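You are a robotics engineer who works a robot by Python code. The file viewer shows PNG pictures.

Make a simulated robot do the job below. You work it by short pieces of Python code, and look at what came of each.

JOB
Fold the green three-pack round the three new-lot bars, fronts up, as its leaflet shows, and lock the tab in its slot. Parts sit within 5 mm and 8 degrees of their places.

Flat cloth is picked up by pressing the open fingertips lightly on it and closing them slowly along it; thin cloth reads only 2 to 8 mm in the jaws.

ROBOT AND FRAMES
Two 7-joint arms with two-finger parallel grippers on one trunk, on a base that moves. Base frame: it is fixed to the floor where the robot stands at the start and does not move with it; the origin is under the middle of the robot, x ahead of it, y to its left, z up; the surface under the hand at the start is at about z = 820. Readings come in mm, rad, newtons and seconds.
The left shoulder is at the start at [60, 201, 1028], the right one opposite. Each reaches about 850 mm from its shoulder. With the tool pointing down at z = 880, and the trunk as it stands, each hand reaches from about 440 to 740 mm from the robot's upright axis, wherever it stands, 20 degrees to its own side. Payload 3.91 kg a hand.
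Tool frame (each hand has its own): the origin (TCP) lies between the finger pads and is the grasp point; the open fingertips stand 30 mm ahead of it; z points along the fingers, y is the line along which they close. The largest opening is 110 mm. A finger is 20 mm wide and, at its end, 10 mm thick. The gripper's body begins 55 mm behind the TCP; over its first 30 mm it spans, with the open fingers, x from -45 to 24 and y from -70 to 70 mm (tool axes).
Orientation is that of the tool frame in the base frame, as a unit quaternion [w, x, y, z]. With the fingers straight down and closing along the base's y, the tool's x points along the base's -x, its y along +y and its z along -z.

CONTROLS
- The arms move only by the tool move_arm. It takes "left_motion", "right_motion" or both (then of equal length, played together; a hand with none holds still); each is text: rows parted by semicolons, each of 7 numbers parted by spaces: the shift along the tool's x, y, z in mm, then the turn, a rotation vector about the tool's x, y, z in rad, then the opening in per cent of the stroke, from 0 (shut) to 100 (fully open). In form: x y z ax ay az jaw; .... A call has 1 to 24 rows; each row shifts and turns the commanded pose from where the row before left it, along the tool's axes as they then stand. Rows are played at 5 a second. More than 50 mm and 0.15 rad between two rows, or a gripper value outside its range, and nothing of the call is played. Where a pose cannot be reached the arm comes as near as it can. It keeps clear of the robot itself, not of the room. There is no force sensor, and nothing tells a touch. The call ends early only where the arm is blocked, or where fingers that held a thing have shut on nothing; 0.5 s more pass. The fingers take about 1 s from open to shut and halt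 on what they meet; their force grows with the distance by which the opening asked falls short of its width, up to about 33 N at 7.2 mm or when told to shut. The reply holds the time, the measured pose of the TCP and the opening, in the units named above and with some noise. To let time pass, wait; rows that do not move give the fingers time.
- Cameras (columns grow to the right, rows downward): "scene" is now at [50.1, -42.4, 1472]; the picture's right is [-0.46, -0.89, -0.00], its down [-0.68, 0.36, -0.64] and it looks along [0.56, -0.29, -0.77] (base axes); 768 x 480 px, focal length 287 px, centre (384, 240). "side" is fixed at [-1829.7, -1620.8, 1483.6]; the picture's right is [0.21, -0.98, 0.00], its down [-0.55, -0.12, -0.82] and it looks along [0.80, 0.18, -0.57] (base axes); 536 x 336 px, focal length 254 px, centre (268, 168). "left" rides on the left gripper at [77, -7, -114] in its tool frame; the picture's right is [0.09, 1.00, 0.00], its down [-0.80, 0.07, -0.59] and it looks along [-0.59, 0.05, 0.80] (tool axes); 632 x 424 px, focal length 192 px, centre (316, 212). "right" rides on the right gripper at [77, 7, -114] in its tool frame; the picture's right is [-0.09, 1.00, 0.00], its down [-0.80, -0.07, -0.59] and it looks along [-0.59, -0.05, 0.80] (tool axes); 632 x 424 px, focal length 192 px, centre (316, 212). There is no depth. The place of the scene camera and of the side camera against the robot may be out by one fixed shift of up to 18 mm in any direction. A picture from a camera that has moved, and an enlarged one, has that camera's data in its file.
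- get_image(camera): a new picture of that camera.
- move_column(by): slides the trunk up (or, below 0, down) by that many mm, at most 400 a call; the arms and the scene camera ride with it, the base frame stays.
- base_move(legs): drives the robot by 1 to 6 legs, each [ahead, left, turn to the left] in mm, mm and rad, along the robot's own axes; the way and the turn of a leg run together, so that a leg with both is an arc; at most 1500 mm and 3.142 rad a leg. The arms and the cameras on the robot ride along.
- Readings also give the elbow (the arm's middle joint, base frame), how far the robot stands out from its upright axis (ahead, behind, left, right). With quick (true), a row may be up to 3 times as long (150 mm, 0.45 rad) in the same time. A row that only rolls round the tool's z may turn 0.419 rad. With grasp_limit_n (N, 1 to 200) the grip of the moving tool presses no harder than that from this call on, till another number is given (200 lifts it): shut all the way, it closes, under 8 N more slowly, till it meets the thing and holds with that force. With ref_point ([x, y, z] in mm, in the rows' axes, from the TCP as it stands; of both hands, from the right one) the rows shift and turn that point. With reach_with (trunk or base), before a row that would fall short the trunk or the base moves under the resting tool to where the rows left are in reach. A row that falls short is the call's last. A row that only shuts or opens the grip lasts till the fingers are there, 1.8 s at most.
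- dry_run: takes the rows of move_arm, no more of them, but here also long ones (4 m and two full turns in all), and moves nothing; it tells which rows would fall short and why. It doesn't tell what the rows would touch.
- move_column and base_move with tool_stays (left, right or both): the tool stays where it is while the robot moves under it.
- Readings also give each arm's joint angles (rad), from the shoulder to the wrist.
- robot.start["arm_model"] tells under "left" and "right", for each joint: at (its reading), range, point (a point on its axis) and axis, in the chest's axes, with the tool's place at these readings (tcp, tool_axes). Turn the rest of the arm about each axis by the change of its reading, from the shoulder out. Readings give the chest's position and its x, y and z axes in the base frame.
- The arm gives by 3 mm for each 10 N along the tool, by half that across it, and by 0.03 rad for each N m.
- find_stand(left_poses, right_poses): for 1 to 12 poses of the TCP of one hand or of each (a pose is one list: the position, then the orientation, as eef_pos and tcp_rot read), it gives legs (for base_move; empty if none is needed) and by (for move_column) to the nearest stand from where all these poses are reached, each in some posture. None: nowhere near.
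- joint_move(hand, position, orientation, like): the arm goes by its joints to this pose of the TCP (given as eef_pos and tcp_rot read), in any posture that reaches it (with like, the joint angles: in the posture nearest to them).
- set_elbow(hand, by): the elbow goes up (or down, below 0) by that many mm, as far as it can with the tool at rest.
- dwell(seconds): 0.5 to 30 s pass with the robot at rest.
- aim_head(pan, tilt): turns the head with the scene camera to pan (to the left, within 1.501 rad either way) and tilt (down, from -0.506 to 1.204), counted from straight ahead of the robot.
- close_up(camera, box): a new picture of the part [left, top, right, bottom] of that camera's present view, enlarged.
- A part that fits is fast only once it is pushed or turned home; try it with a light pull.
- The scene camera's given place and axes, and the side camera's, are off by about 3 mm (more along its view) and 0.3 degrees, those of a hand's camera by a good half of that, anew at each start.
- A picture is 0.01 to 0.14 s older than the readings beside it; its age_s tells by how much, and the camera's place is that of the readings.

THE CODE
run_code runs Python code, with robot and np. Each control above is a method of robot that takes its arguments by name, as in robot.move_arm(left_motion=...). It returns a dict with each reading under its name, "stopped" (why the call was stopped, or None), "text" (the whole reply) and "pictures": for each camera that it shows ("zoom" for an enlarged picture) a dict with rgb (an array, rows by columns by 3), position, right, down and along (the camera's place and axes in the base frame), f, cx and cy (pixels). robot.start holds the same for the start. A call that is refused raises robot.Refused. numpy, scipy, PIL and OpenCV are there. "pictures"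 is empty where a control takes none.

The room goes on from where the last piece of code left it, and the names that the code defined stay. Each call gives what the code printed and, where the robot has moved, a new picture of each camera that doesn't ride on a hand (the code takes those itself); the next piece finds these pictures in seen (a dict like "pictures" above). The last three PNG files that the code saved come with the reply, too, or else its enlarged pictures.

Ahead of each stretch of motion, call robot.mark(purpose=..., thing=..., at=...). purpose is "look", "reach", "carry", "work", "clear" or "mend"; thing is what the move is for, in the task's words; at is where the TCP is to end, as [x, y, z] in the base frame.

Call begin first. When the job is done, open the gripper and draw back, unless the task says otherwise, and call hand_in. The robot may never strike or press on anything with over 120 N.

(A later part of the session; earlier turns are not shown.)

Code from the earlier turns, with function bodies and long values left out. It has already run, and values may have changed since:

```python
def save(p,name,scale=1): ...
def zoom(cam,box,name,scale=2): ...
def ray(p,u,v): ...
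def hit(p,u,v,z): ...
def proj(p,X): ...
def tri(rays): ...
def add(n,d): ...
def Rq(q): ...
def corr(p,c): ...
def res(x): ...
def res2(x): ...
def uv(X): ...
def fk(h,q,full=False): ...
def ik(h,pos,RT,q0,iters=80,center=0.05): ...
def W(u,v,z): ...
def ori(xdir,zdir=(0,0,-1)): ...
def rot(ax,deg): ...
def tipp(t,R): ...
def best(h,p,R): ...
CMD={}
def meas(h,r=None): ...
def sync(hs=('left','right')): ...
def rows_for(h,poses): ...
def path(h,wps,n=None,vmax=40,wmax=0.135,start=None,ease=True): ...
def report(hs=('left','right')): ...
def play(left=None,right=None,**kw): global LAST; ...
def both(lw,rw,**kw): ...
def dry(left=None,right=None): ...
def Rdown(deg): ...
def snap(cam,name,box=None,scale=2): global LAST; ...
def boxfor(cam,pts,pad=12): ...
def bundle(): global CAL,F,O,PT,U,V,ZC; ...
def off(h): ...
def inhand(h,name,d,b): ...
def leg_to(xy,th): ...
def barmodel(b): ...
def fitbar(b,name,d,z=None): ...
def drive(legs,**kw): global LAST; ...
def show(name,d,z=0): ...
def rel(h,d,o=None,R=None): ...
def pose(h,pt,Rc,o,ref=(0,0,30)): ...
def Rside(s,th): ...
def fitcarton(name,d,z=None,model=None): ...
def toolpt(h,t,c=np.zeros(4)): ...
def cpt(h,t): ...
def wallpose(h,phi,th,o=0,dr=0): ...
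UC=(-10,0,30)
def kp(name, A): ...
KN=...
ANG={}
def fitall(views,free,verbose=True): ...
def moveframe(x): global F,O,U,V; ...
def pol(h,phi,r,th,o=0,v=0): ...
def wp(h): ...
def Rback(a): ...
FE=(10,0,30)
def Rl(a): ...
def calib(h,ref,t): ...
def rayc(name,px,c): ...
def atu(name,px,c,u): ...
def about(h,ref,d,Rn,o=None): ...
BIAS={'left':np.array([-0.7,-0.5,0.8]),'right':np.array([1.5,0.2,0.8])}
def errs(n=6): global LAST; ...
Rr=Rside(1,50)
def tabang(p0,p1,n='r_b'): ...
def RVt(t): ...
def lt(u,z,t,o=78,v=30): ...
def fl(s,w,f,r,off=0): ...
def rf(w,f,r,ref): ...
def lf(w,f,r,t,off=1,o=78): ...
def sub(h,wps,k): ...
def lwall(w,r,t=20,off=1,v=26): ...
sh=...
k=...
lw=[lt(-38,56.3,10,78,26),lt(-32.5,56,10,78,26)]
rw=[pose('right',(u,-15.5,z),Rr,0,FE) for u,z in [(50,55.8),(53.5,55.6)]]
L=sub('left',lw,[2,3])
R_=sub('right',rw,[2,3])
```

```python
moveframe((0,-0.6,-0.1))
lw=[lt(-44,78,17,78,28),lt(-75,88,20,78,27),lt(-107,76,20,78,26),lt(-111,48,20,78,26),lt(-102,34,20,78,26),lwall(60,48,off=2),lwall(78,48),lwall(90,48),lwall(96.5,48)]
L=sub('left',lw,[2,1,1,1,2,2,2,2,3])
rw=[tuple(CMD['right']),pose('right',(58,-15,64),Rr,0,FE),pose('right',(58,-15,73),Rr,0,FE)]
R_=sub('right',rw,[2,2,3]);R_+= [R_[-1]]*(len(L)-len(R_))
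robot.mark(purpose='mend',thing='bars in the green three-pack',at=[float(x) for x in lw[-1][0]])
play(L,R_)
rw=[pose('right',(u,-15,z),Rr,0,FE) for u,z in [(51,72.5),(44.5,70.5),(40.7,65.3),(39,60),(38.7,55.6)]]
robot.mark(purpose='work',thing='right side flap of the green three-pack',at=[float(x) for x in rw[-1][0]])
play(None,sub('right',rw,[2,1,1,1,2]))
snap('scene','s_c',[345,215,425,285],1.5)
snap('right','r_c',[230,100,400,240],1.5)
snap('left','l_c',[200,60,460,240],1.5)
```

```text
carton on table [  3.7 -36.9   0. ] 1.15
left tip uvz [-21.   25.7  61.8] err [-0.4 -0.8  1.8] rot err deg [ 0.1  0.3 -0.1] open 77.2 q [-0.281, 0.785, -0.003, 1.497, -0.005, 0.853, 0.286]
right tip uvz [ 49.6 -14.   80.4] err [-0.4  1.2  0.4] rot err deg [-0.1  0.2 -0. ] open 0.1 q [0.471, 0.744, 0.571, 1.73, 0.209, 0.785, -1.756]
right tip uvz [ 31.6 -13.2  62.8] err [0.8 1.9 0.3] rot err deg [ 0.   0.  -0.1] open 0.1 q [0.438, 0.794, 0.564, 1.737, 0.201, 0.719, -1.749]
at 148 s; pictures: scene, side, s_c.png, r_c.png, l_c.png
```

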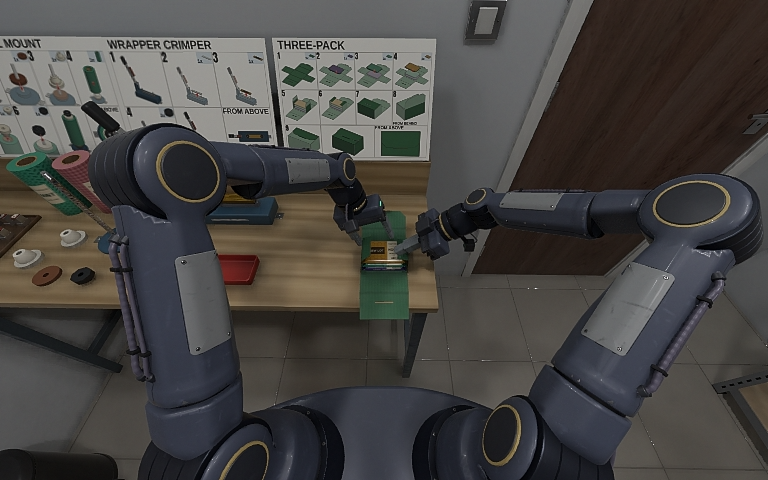

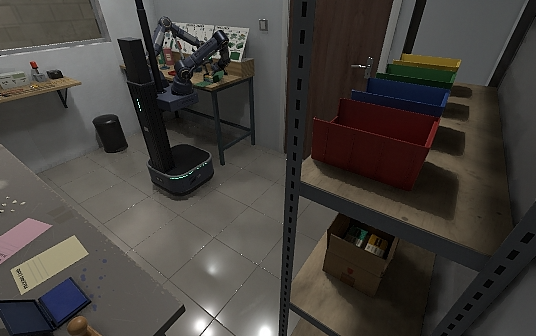

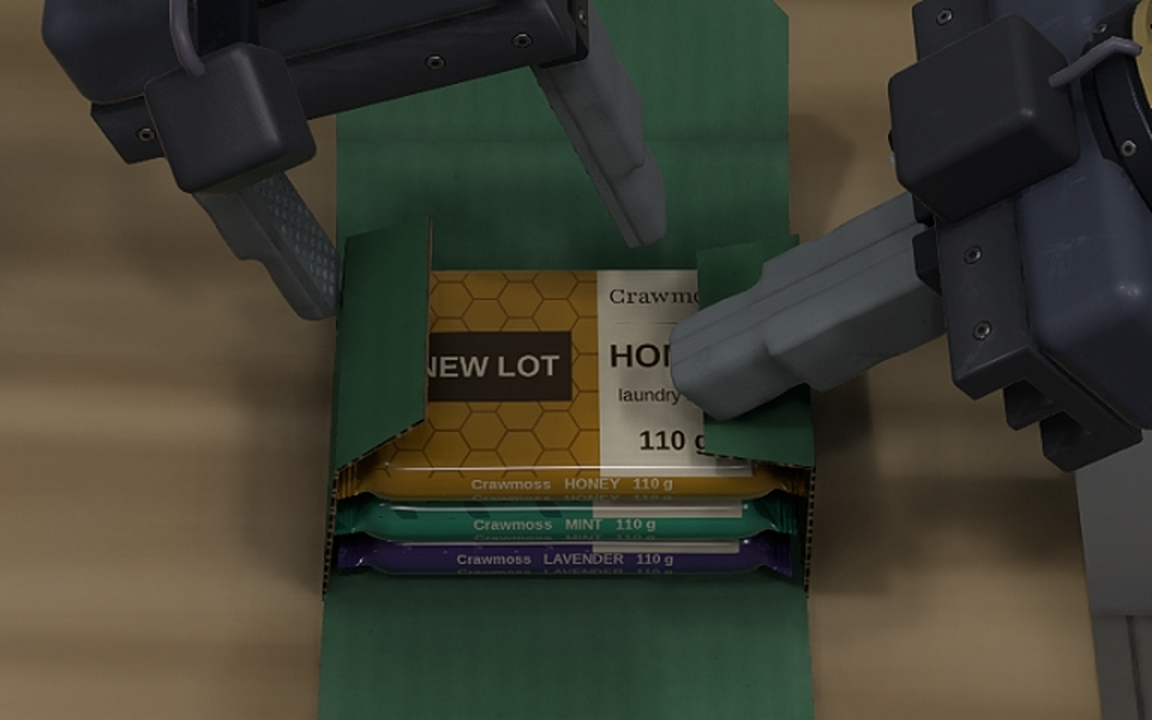

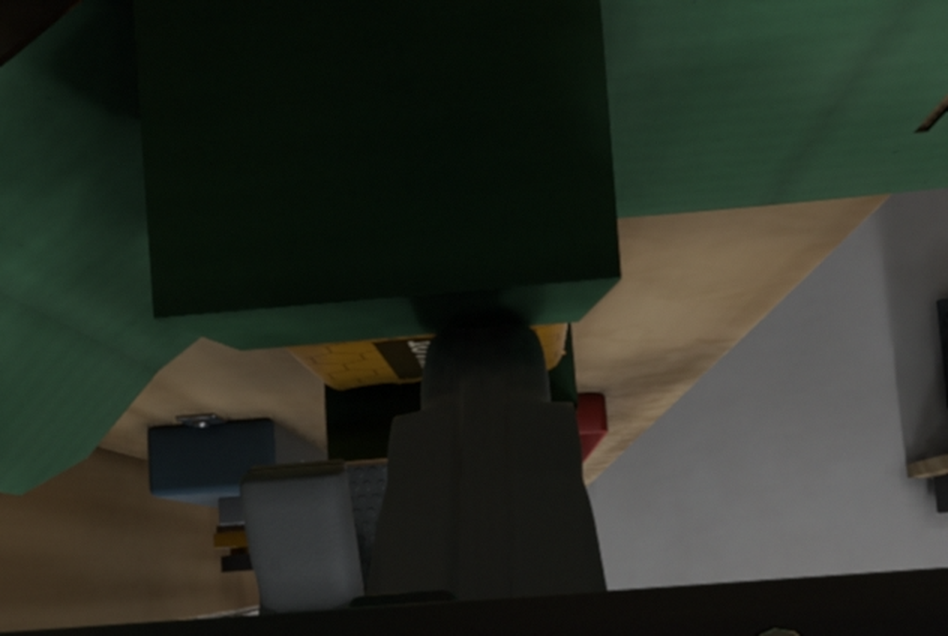

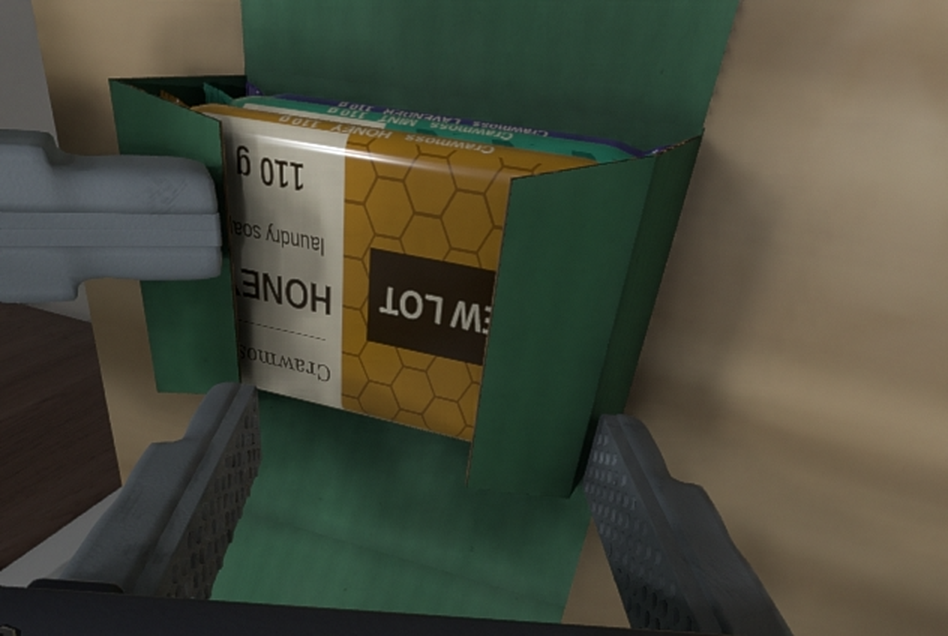

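```python
ANG.update(L1=97,L2=50,R1=92,R2=88)
x,sh=fitall({'s_c':{'D':(324,597),'C':(806,595),'Lcf':(336,471),'Lcb':(346,238),'Lf':(426,421),'Lb':(431,217),'Rcf':(814,467),'Rcb':(797,234),'Rf':(705,454),'Rb':(697,251)},
 'l_c':{'Lcf':(654,153),'Lcb':(568,497),'Lf':(511,179),'Lb':(469,485),'D':(704,131),'C':(245,76),'Rcf':(109,80),'Rcb':(158,392),'Rf':(220,121)},
 'r_c':{'Rcf':(620,277),'Rcb':(155,317),'Rb':(240,350),'Rf':(583,321)}},['L1','L2','R1','R2'])
print('left tips',toolpt('left',(0,38.5,30),sh['l_c']),'cmd',uv(cpt('left',(0,39,30)))+BIAS['left'])
print('right',toolpt('right',FE,sh['r_c']))
a=lt(-58.3,56,20,78,27)
lw=[(a[0],a[1],85),lt(-53,59.8,18,85,27),lt(-46,62,14,85,27),lt(-44.3,59.3,7,85,27),lt(-44,55.7,0,85,27)]
robot.mark(purpose='work',thing='left side flap of the green three-pack',at=[float(x) for x in lw[-1][0]])
play(sub('left',lw,[2,2,2,2,3]))
snap('scene','s_c',[345,215,425,285],1.5)
snap('right','r_c',[230,100,400,240],1.5)
snap('left','l_c',[200,60,460,240],1.5)
```

```text
pose [-0.03, 0.22, 0.09] {'L1': 97.9, 'L2': 49.7, 'R1': 92.4, 'R2': 89.2} shifts [[0.1, 0.0, 0.1], [-0.6, 0.9, -1.0], [-0.3, -1.2, 0.3]] rms 0.59
left tips [-56.7  24.7  49.7] cmd [-57.8  26.   47.5]
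right [ 38.3 -12.3  54.8]
left tip uvz [-1.8 25.6 56.7] err [-1.  -2.   1.8] rot err deg [ 0.1  0.  -0. ] open 85.1 q [-0.565, 0.923, -0.178, 1.335, -0.202, 1.051, 0.567]
at 152 s; pictures: scene, side, s_c.png, r_c.png, l_c.png
```

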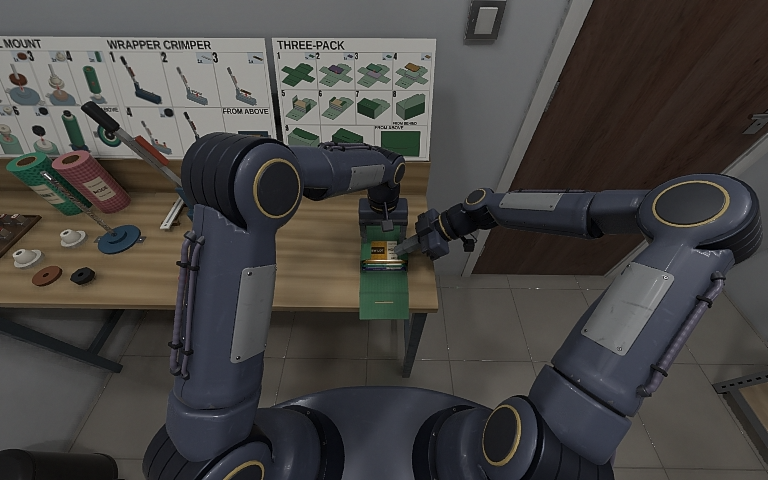

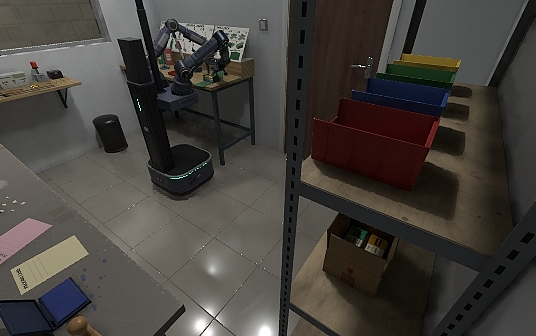

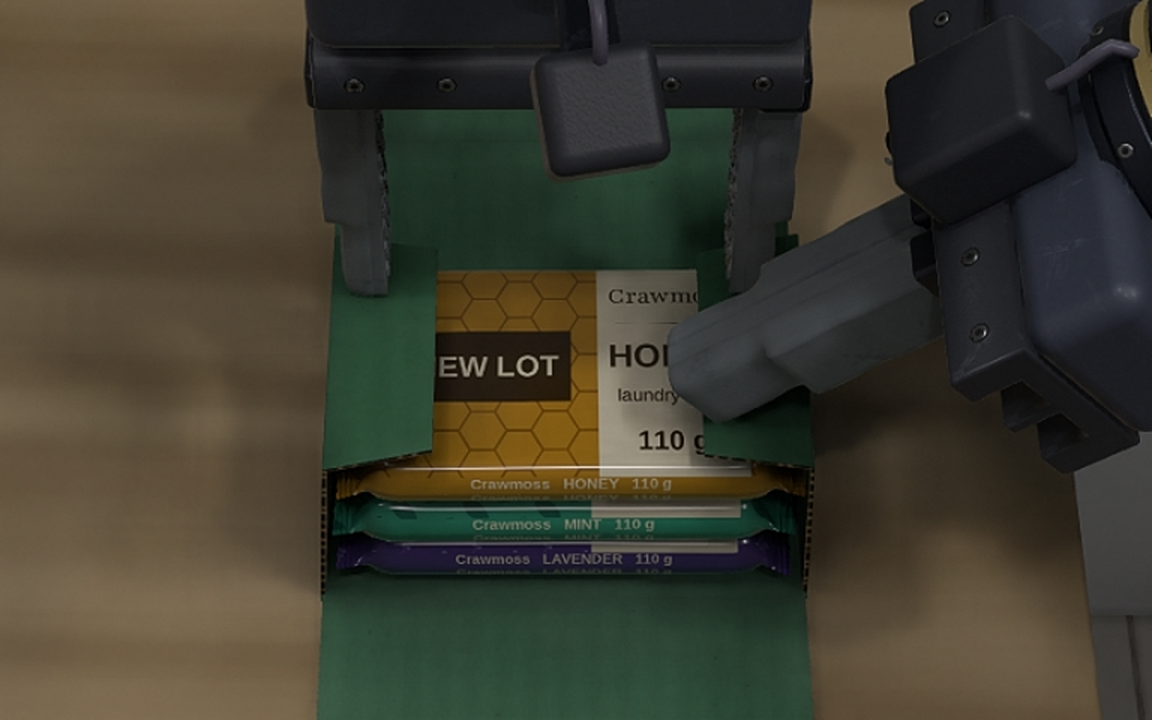

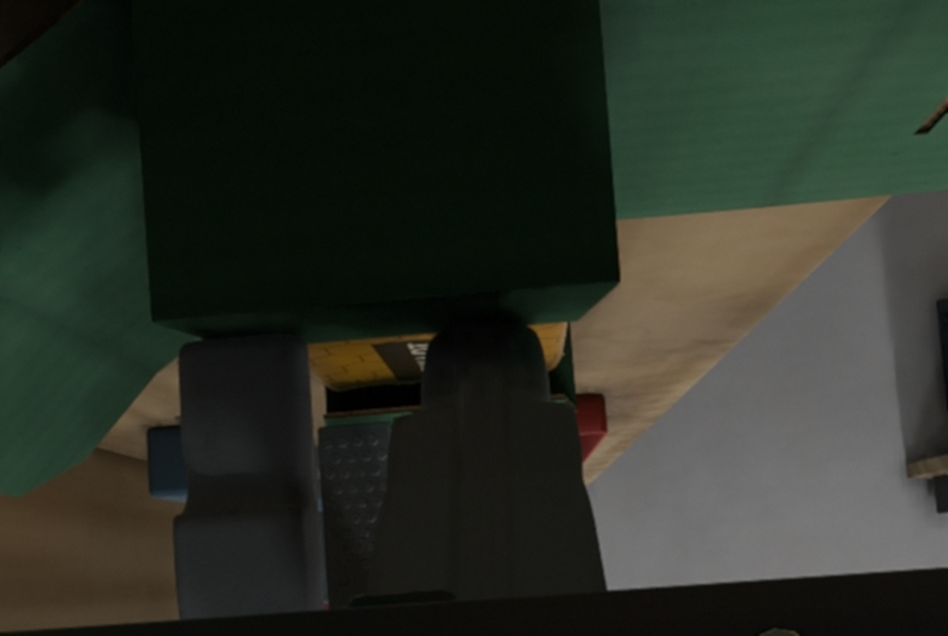

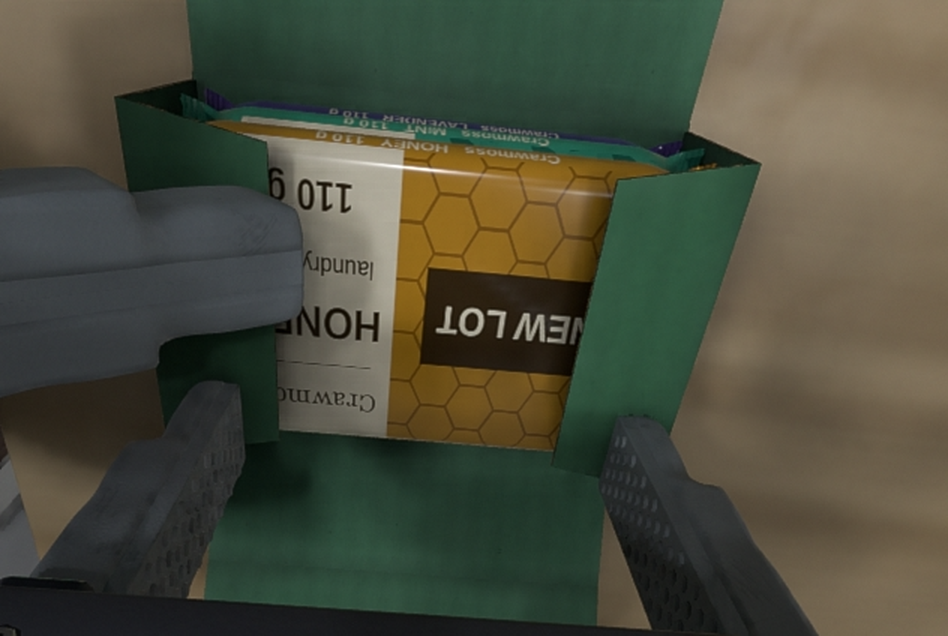

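```python
rw=[pose('right',(48,-35,80),Rr,0,FE),pose('right',(70,-115,65),Rr,0,UC),pose('right',(77,-155,30),Rr,0,UC),pose('right',(70,-157,2),Rr,0,UC),pose('right',(44,-156.5,-18),Rr,0,UC)]
R_=path('right',rw,vmax=32);print(len(R_));dry(None,R_)
robot.mark(purpose='reach',thing='front wall and slotted lid of the green three-pack',at=[float(x) for x in rw[-1][0]])
play(None,R_)
snap('scene','s_c',[335,215,459,335],2)
snap('right','r_c',[200,80,430,240],1.5)
```

```text
8
every row is in reach
right tip uvz [  47.1 -156.2  -25.3] err [-1.9  0.4  1.1] rot err deg [ 0.   0.  -0.1] open 0.1 q [0.71, 0.866, 0.572, 2.213, 0.239, 0.318, -2.091]
at 154 s; pictures: scene, side, s_c.png, r_c.png
```

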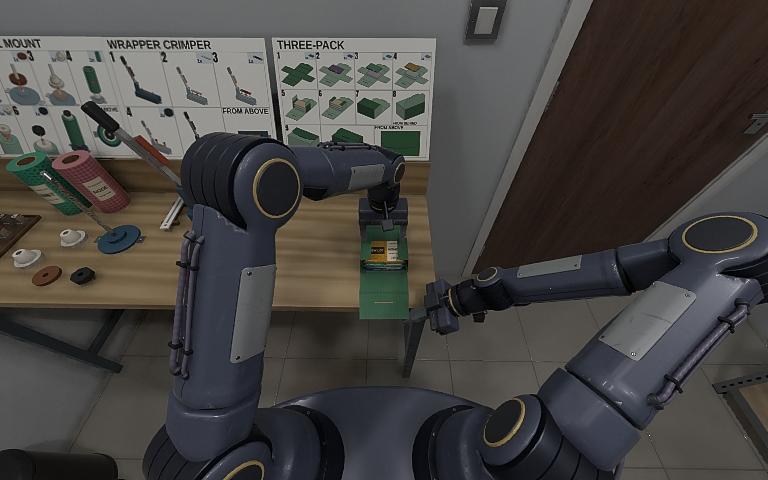

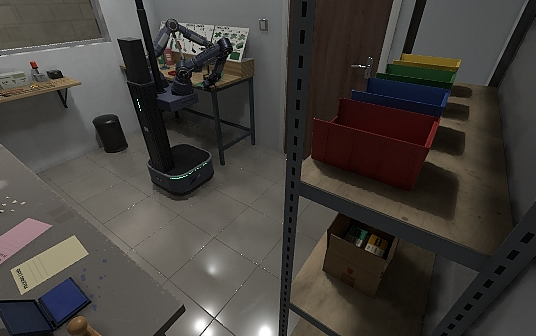

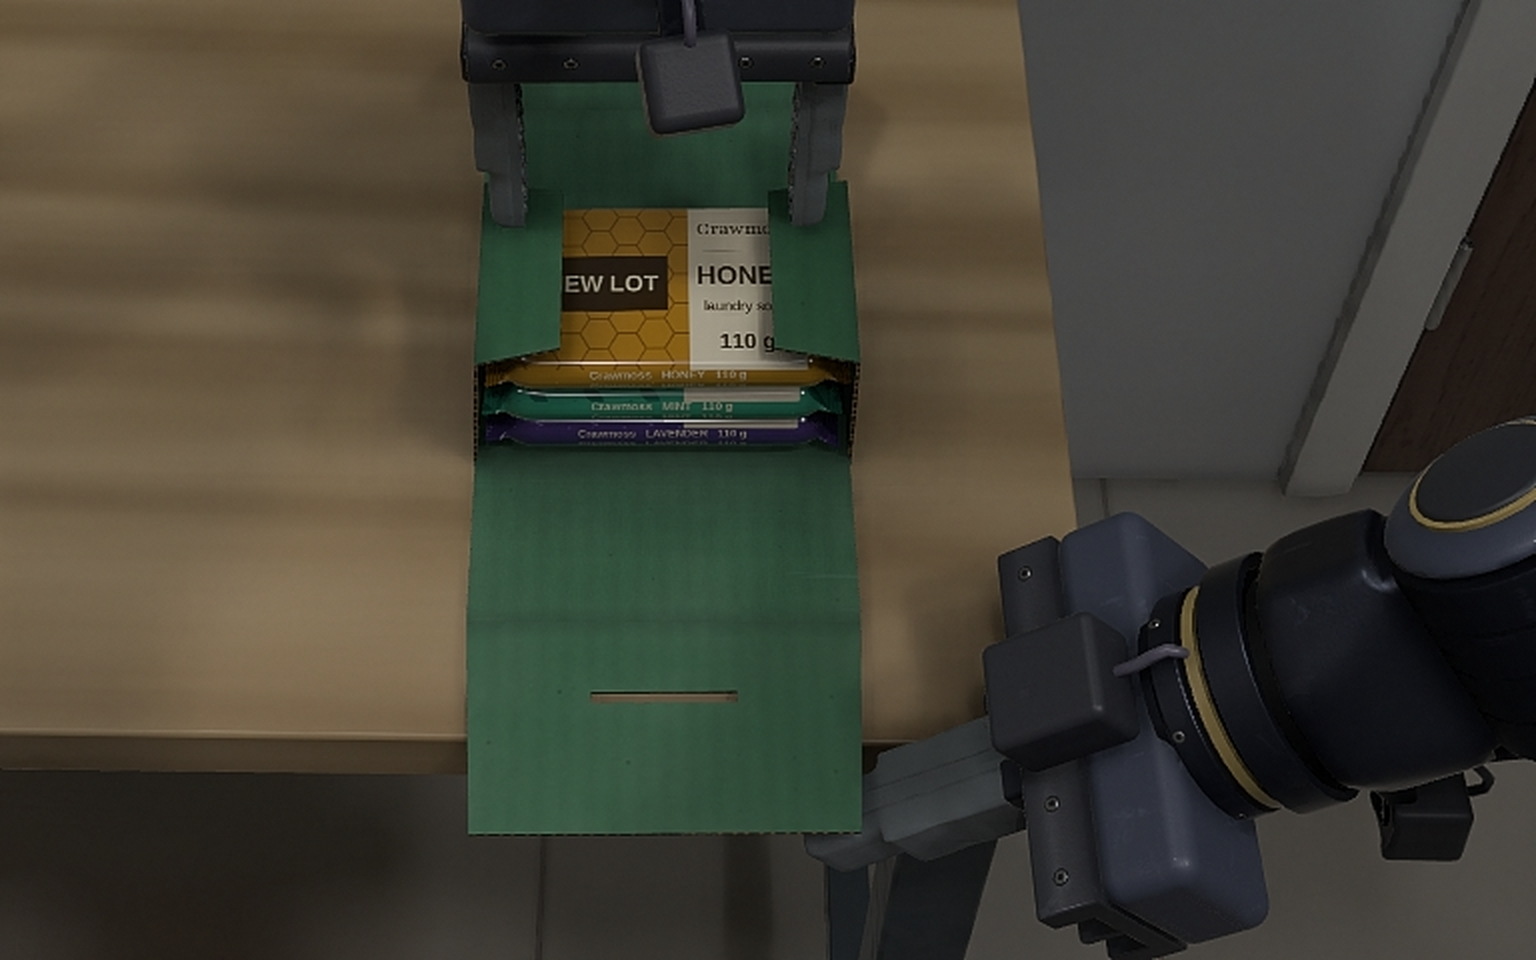

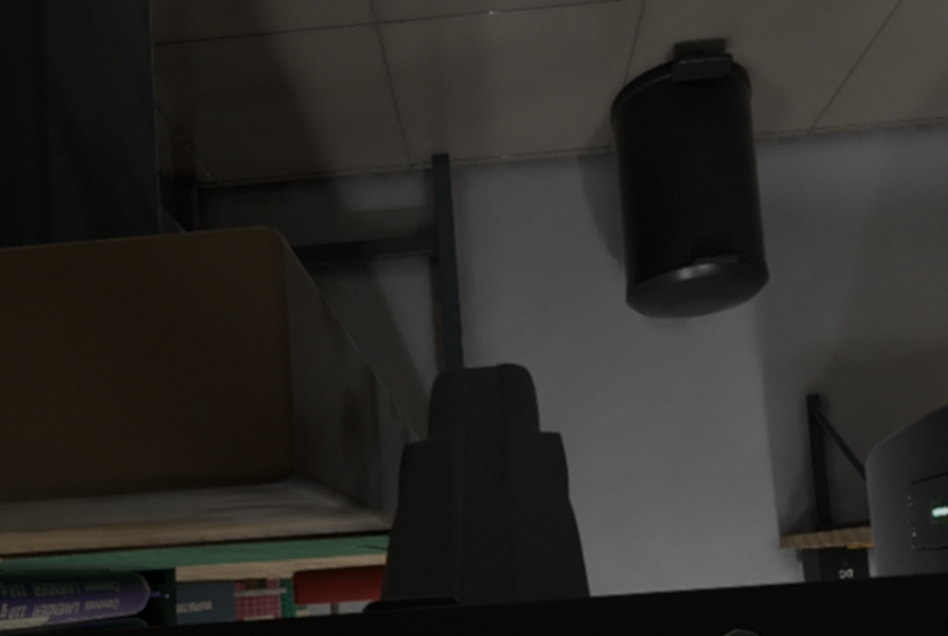

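```python
def fp(w,f,r,off=1):
    w=np.radians(w);p=w+np.radians(f)
    return -(37.2+58.8*np.cos(w)+r*np.cos(p)+off*np.sin(p)), -0.3+58.8*np.sin(w)+r*np.sin(p)-off*np.cos(p)
def fC(w,f,r,u=44):
    v,z=fp(w,f,r);return pose('right',(u,v-9.5,z-11.6),Rr,0,UC)
def fF(w,f,r,u=44,dv=9.5):
    v,z=fp(w,f,r);return pose('right',(u,v-dv,z-1.5),Rr,0,FE)
rw=[pose('right',(43,-156,-3),Rr,0,UC),fC(20,9,51,43),fC(40,19,51,42),fC(57,28,52,38),fF(74,28,30,45),fF(87,35,28,43),fF(90,42,25,42,9)]
for a in rw: print(uv(a[0]+a[1]@np.array(FE,float)))
R_=sub('right',rw,[2,2,2,2,2,2,2]);dry(None,R_)
robot.mark(purpose='work',thing='front wall and slotted lid of the green three-pack',at=[float(x) for x in rw[-1][0]])
play(None,R_)
snap('scene','s_c',[345,215,425,285],1.5)
snap('right','r_c',[200,80,430,240],1.5)
snap('left','l_c',[200,60,460,240],1.5)
```

```text
[  54.4 -156.2  -19.1]
[  54.4 -147.2   15.9]
[  53.4 -119.1   53. ]
[ 49.4 -84.5  73. ]
[ 43.5 -57.8  83.5]
[ 41.5 -36.   80.4]
[ 40.5 -30.4  75.4]
every row is in reach
right tip uvz [ 34.1 -28.8  83.7] err [0.  1.7 0.6] rot err deg [-0.1 -0.  -0.1] open 0.1 q [0.454, 0.717, 0.583, 1.791, 0.23, 0.737, -1.742]
at 157 s; pictures: scene, side, s_c.png, r_c.png, l_c.png
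```

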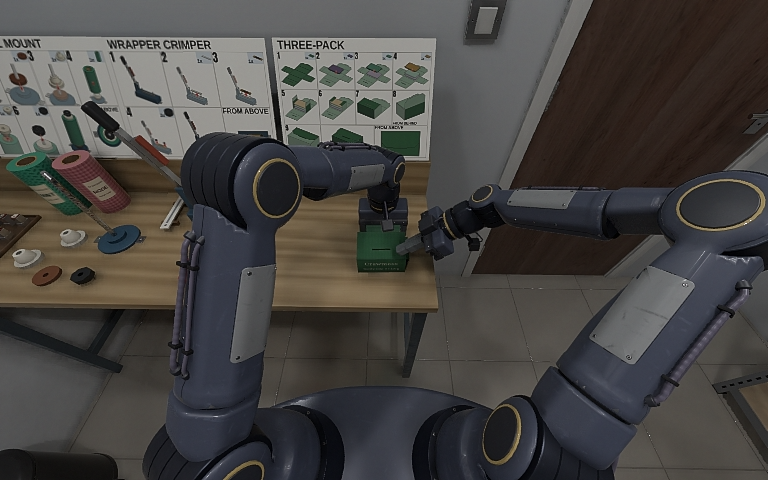

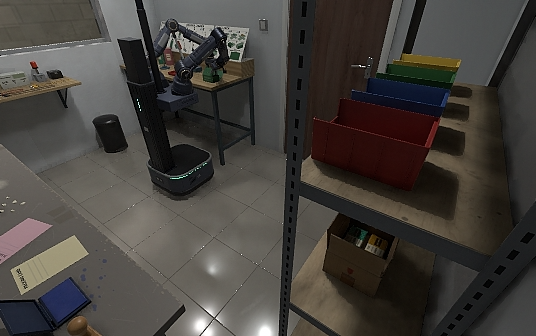

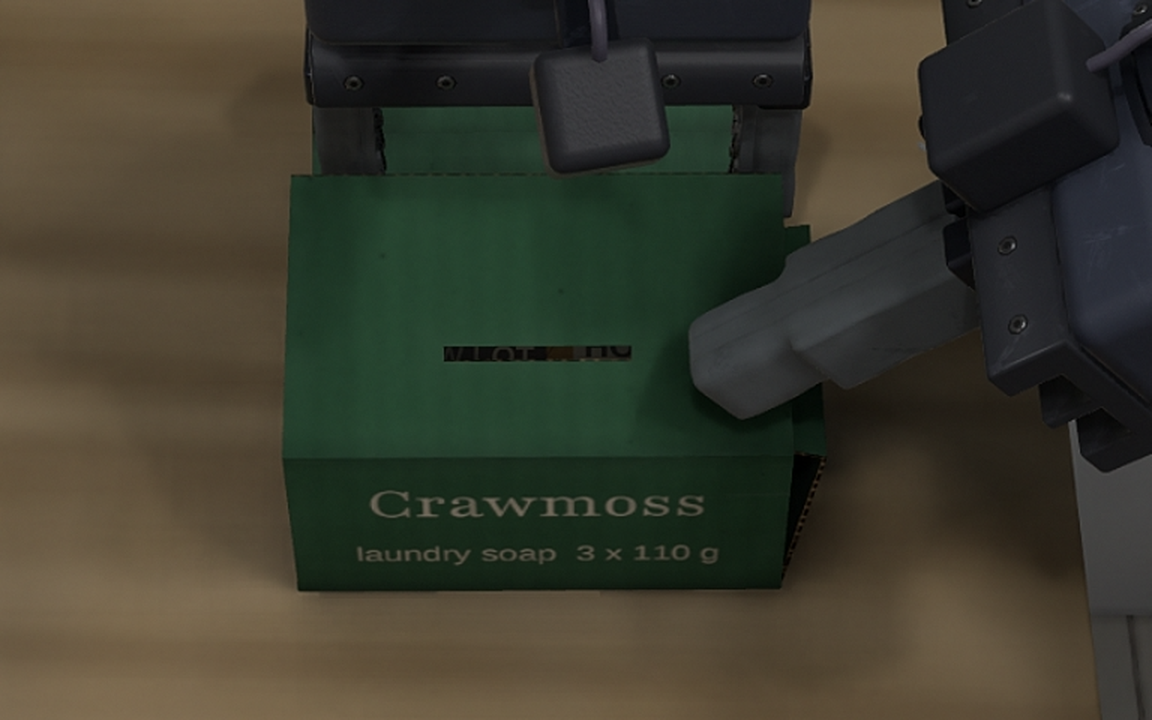

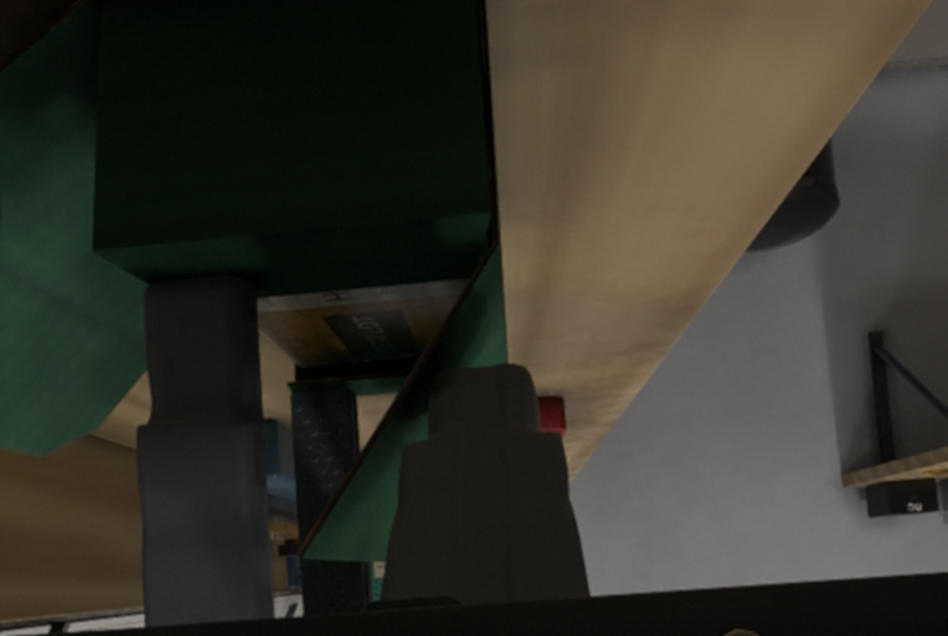

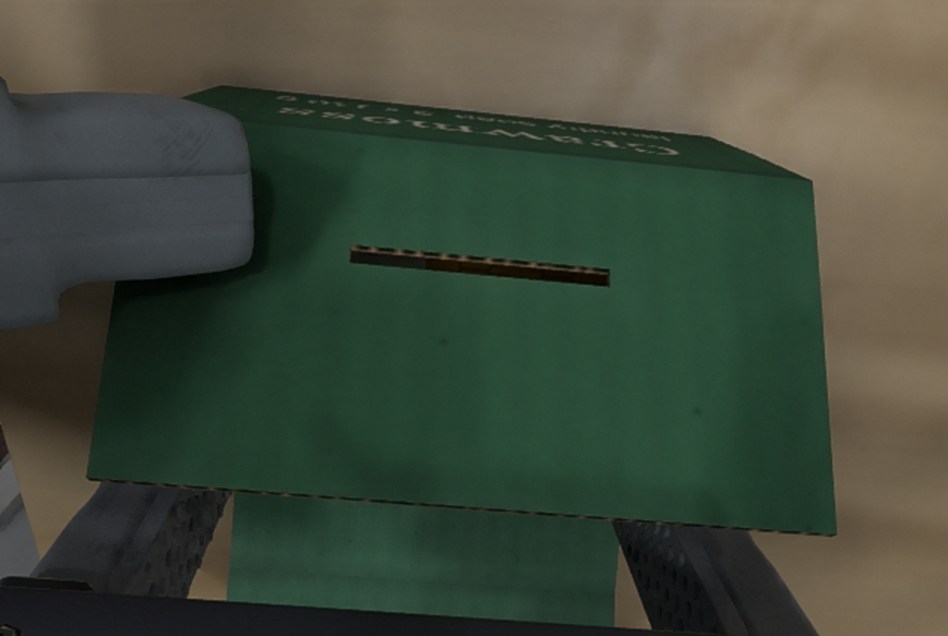

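```python
KN.update({'D0':('b',0,-61.6,-37.8),'C0':('b',0,61.6,-37.8)})
ANG.update(L1=95,L2=85,R1=84,R2=96,F1=90,F2=38)
x,sh=fitall({'s_c':{'D0':(298,591),'C0':(781,588),'Fcl':(283,459),'Fcr':(793,456),'Fl':(291,176),'Fr':(782,173),'slotL':(444,354),'slotR':(631,353),'Rcf':(826,457),'Rcb':(809,225)},
 'l_c':{'C0':(220,86),'D0':(707,136),'Fcl':(812,181),'Fl':(836,534),'Fr':(87,480),'slotL':(609,279),'slotR':(351,254)},
 'r_c':{'Rcb':(94,250),'Rcf':(490,211),'Fcr':(497,243),'Fr':(301,552),'Lb':(289,384)}},['L1','R1','R2','F1','F2'])
for k in ['Lb','Rcf','Rf','Fr','Fcr']: print(k,kp(KN[k],ANG))
print('left tips',toolpt('left',(0,42.5,30),sh['l_c']),toolpt('left',(0,-42.5,30),sh['l_c']))
print('right',toolpt('right',FE,sh['r_c']))
snap('right','r_d',[265,150,325,195],1.5)
```

```text
pose [-5.74, 2.77, 0.0] {'L1': 94.4, 'R1': 83.0, 'R2': 1776.0, 'F1': 90.1, 'F2': 37.2} shifts [[0.1, -0.1, 0.0], [0.2, -0.1, -0.8], [-1.5, 0.9, -1.1]] rms 0.53
Lb [-32.6  31.2  55.8]
Rcf [ 69.  -36.2  55.3]
Rf [ 82.  -31.2  77. ]
Fr [ 57.4   4.6 113.2]
Fcr [ 61.6 -37.1  58.5]
left tips [-38.6  23.   57.6] [46.4 22.9 57.6]
right [ 47.8 -32.5  77.1]
at 157 s; pictures: r_d.png
```

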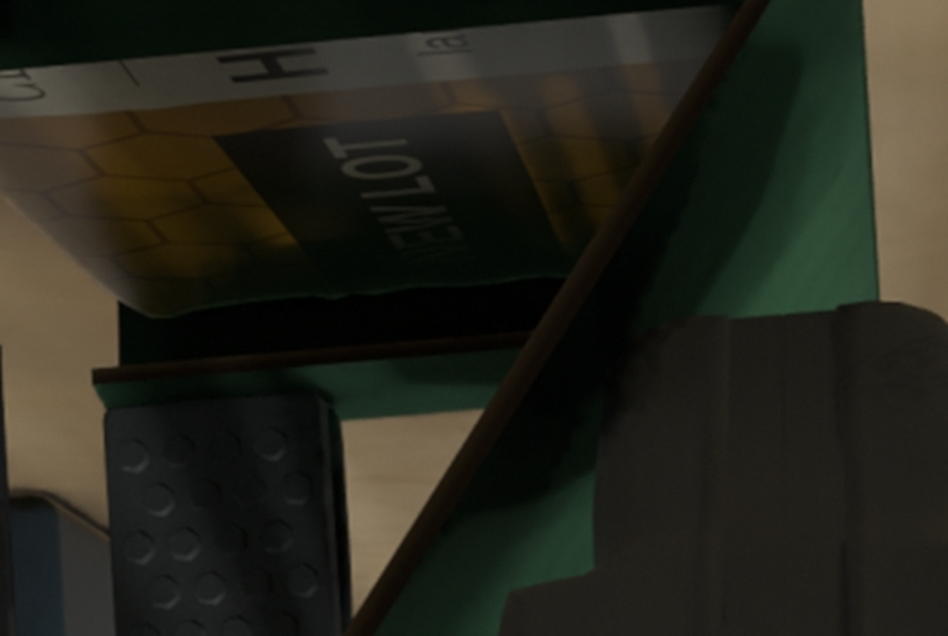

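```python
ANG['R2']=97
moveframe(x)
def rF(v,z,u=47): return pose('right',(u,v,z),Rr,0,FE)
print(uv(cpt('left',(0,0,30)))+BIAS['left'],uv(cpt('right',FE))+BIAS['right'])
lw=[rel('left',(-6,0,0)),rel('left',(-6,10,0))]
rw=[rF(-32.5,73),rF(-32,67.4)]
robot.mark(purpose='work',thing='slotted lid of the green three-pack',at=[float(x) for x in rw[-1][0]])
play(sub('left',lw,[2,3]),sub('right',rw,[2,3]))
snap('scene','s_c',[345,215,425,285],1.5)
snap('right','r_c',[200,80,430,240],1.5)
snap('left','l_c',[200,60,460,240],1.5)
```

```text
carton on table [ -2.1 -34.3   0. ] 1.16
[ 4.2 24.2 55.7] [ 47.7 -33.   76.2]
left tip uvz [-1.9 35.5 57.2] err [-0.8  0.8  2.3] rot err deg [-0.   0.2 -0. ] open 85.1 q [-0.541, 0.937, -0.178, 1.295, -0.201, 1.072, 0.543]
right tip uvz [ 39.4 -30.   75. ] err [0.3 2.1 0.7] rot err deg [ 0.1  0.  -0.1] open 0.1 q [0.454, 0.742, 0.578, 1.789, 0.223, 0.716, -1.752]
at 158 s; pictures: scene, side, s_c.png, r_c.png, l_c.png
```

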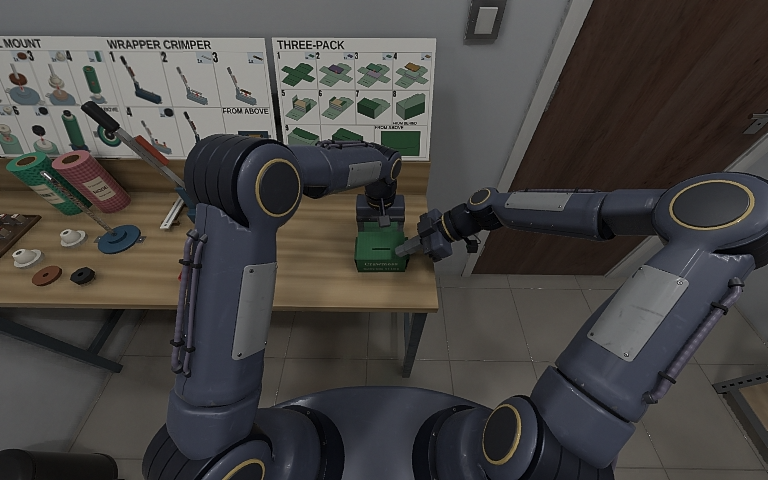

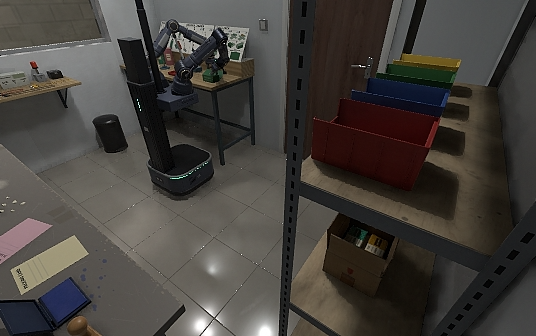

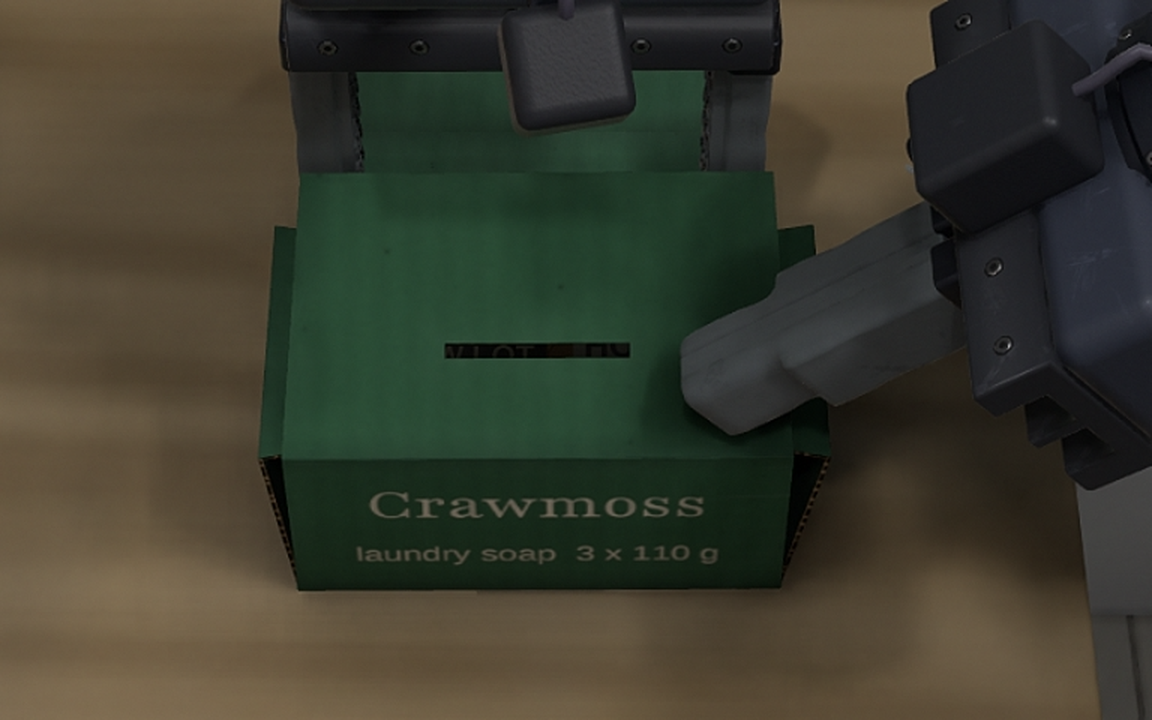

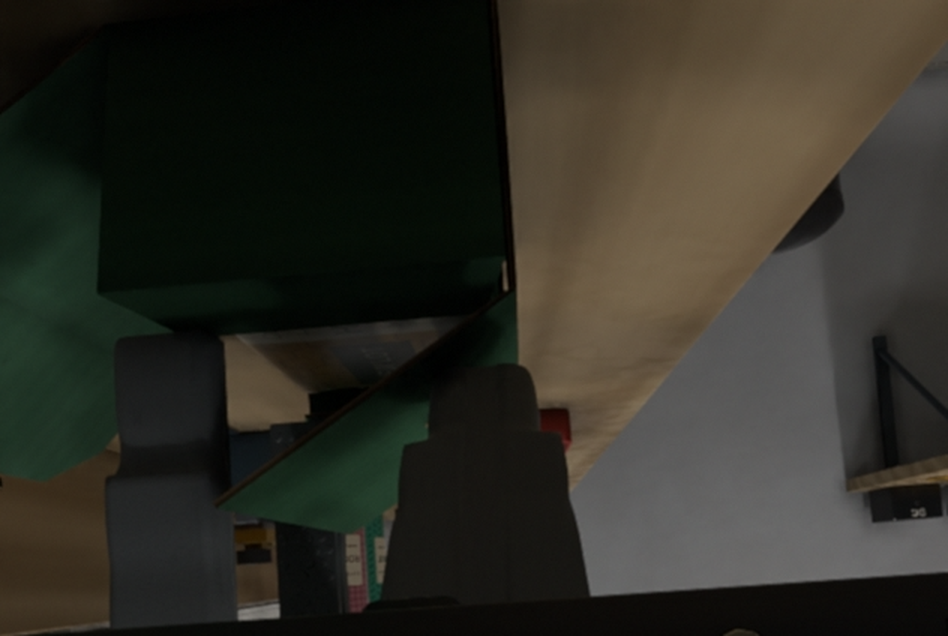

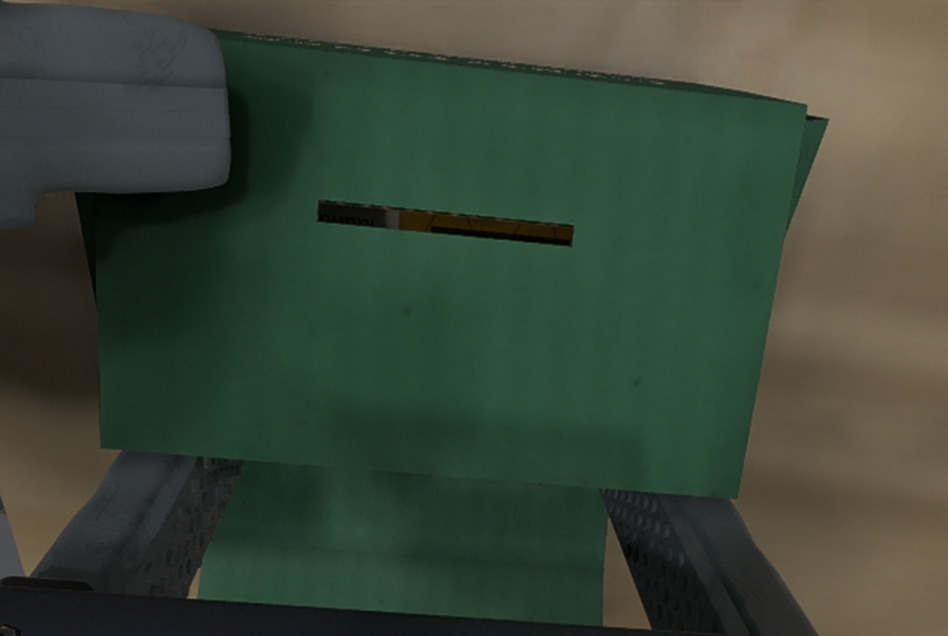

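```python
snap('right','r_d',[215,135,335,200],2)
snap('side','sd',[195,58,240,88],2)
```

```text
at 158 s; pictures: r_d.png, sd.png
```

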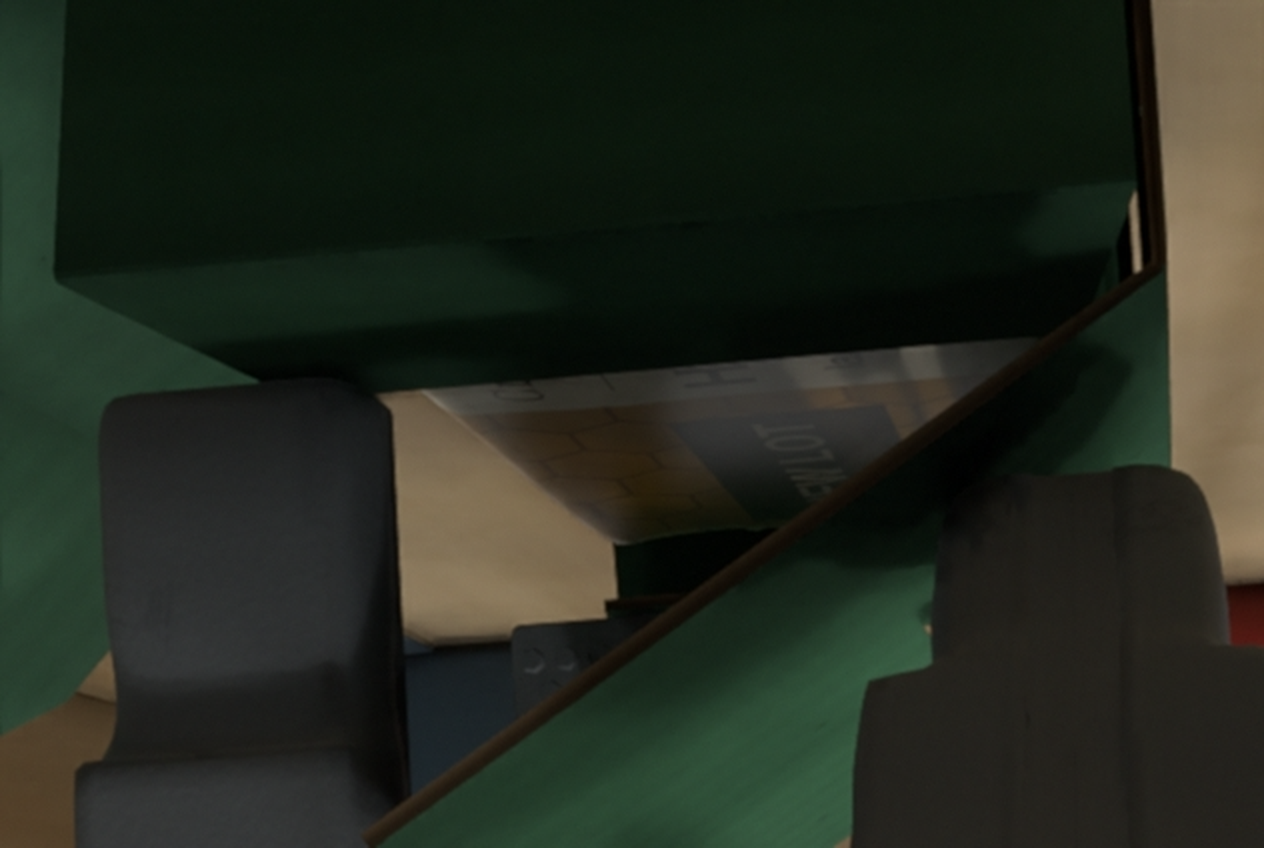

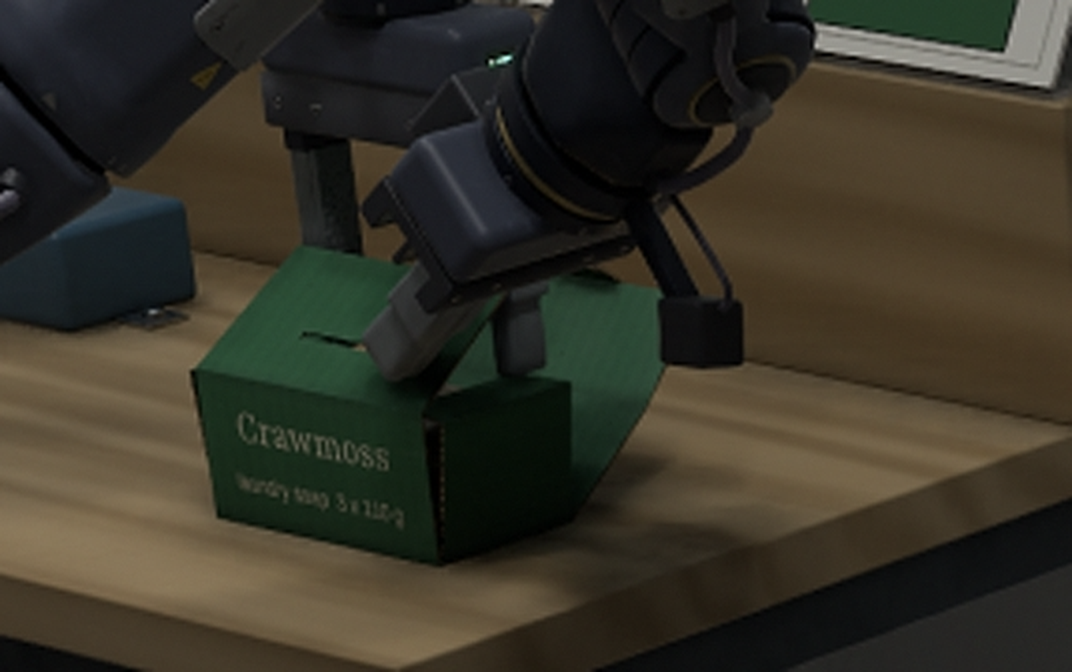

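```python
ANG.update(L1=84,L2=95,R1=82,R2=96,F1=90,F2=55)
x,sh=fitall({'s_c':{'D0':(298,591),'C0':(781,588),'Fcl':(283,460),'Fcr':(793,457),'Fl':(301,172),'Fr':(773,171),'slotL':(445,351),'slotR':(630,350),'Rcf':(831,456),'Rcb':(813,225),'Lcf':(259,458),'Lcb':(275,226)},
 'l_c':{'Fcl':(806,105),'Fl':(737,498),'Fr':(102,448),'slotL':(573,236),'slotR':(318,212),'Lcf':(829,119)},
 'r_d':{'Rcb':(54,277),'Rcf':(1134,181),'Fcr':(1155,268),'Lb':(606,606),'Rb':(293,396)}},['L1','L2','R1','R2','F1','F2'])
for k in ['Lb','Rcf','Rf','Fr','Fcr']: print(k,kp(KN[k],ANG))
print('left tips',toolpt('left',(0,42.5,30),sh['l_c']),toolpt('left',(0,-42.5,30),sh['l_c']))
print('right',toolpt('right',FE,sh['r_d']))
c=sh['r_d']
print(atu('r_d',(600,378),c,45),atu('r_d',(600,231),c,70.5),atu('r_d',(200,390),c,48),atu('r_d',(550,625),c,-44.4),atu('r_d',(620,609),c,-42.5))
```

```text
pose [-0.01, 0.09, -0.0] {'L1': 84.4, 'L2': 95.7, 'R1': 82.3, 'R2': 95.9, 'F1': 89.8, 'F2': 59.4} shifts [[0.0, 0.0, 0.1], [0.2, -0.3, -2.8], [-0.5, -0.0, -0.8]] rms 0.65
Lb [-42.3  31.2  55.4]
Rcf [ 69.7 -36.2  55.2]
Rf [ 44.4 -31.2  56. ]
Fr [57.4 21.6 93.8]
Fcr [ 61.6 -37.4  58.5]
left tips [-44.6  35.7  60.1] [40.4 35.7 59.8]
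right [ 46.3 -30.1  68.2]
[45.   6.3 56.9] [70.5 -1.2 55.8] [48.  37.  56.1] [-44.4  38.7  56.7] [-42.5  29.4  55.8]
at 158 s; pictures: none, as the robot has not moved
```

```python
lw=[rel('left',(-0.4,-1,-0.3),78),rel('left',(-0.8,-1.5,-0.3),70)]
robot.mark(purpose='mend',thing='side walls of the green three-pack',at=[float(x) for x in lw[-1][0]])
play(lw)
snap('scene','s_c',[345,215,425,285],1.5)
snap('right','r_d',[215,135,335,200],2)
```

```text
left tip uvz [-2.4 33.4 55.4] err [-0.4  0.2  0.8] rot err deg [-0.   0.2 -0.1] open 69.9 q [-0.543, 0.935, -0.18, 1.3, -0.202, 1.068, 0.545]
at 159 s; pictures: scene, side, s_c.png, r_d.png
```

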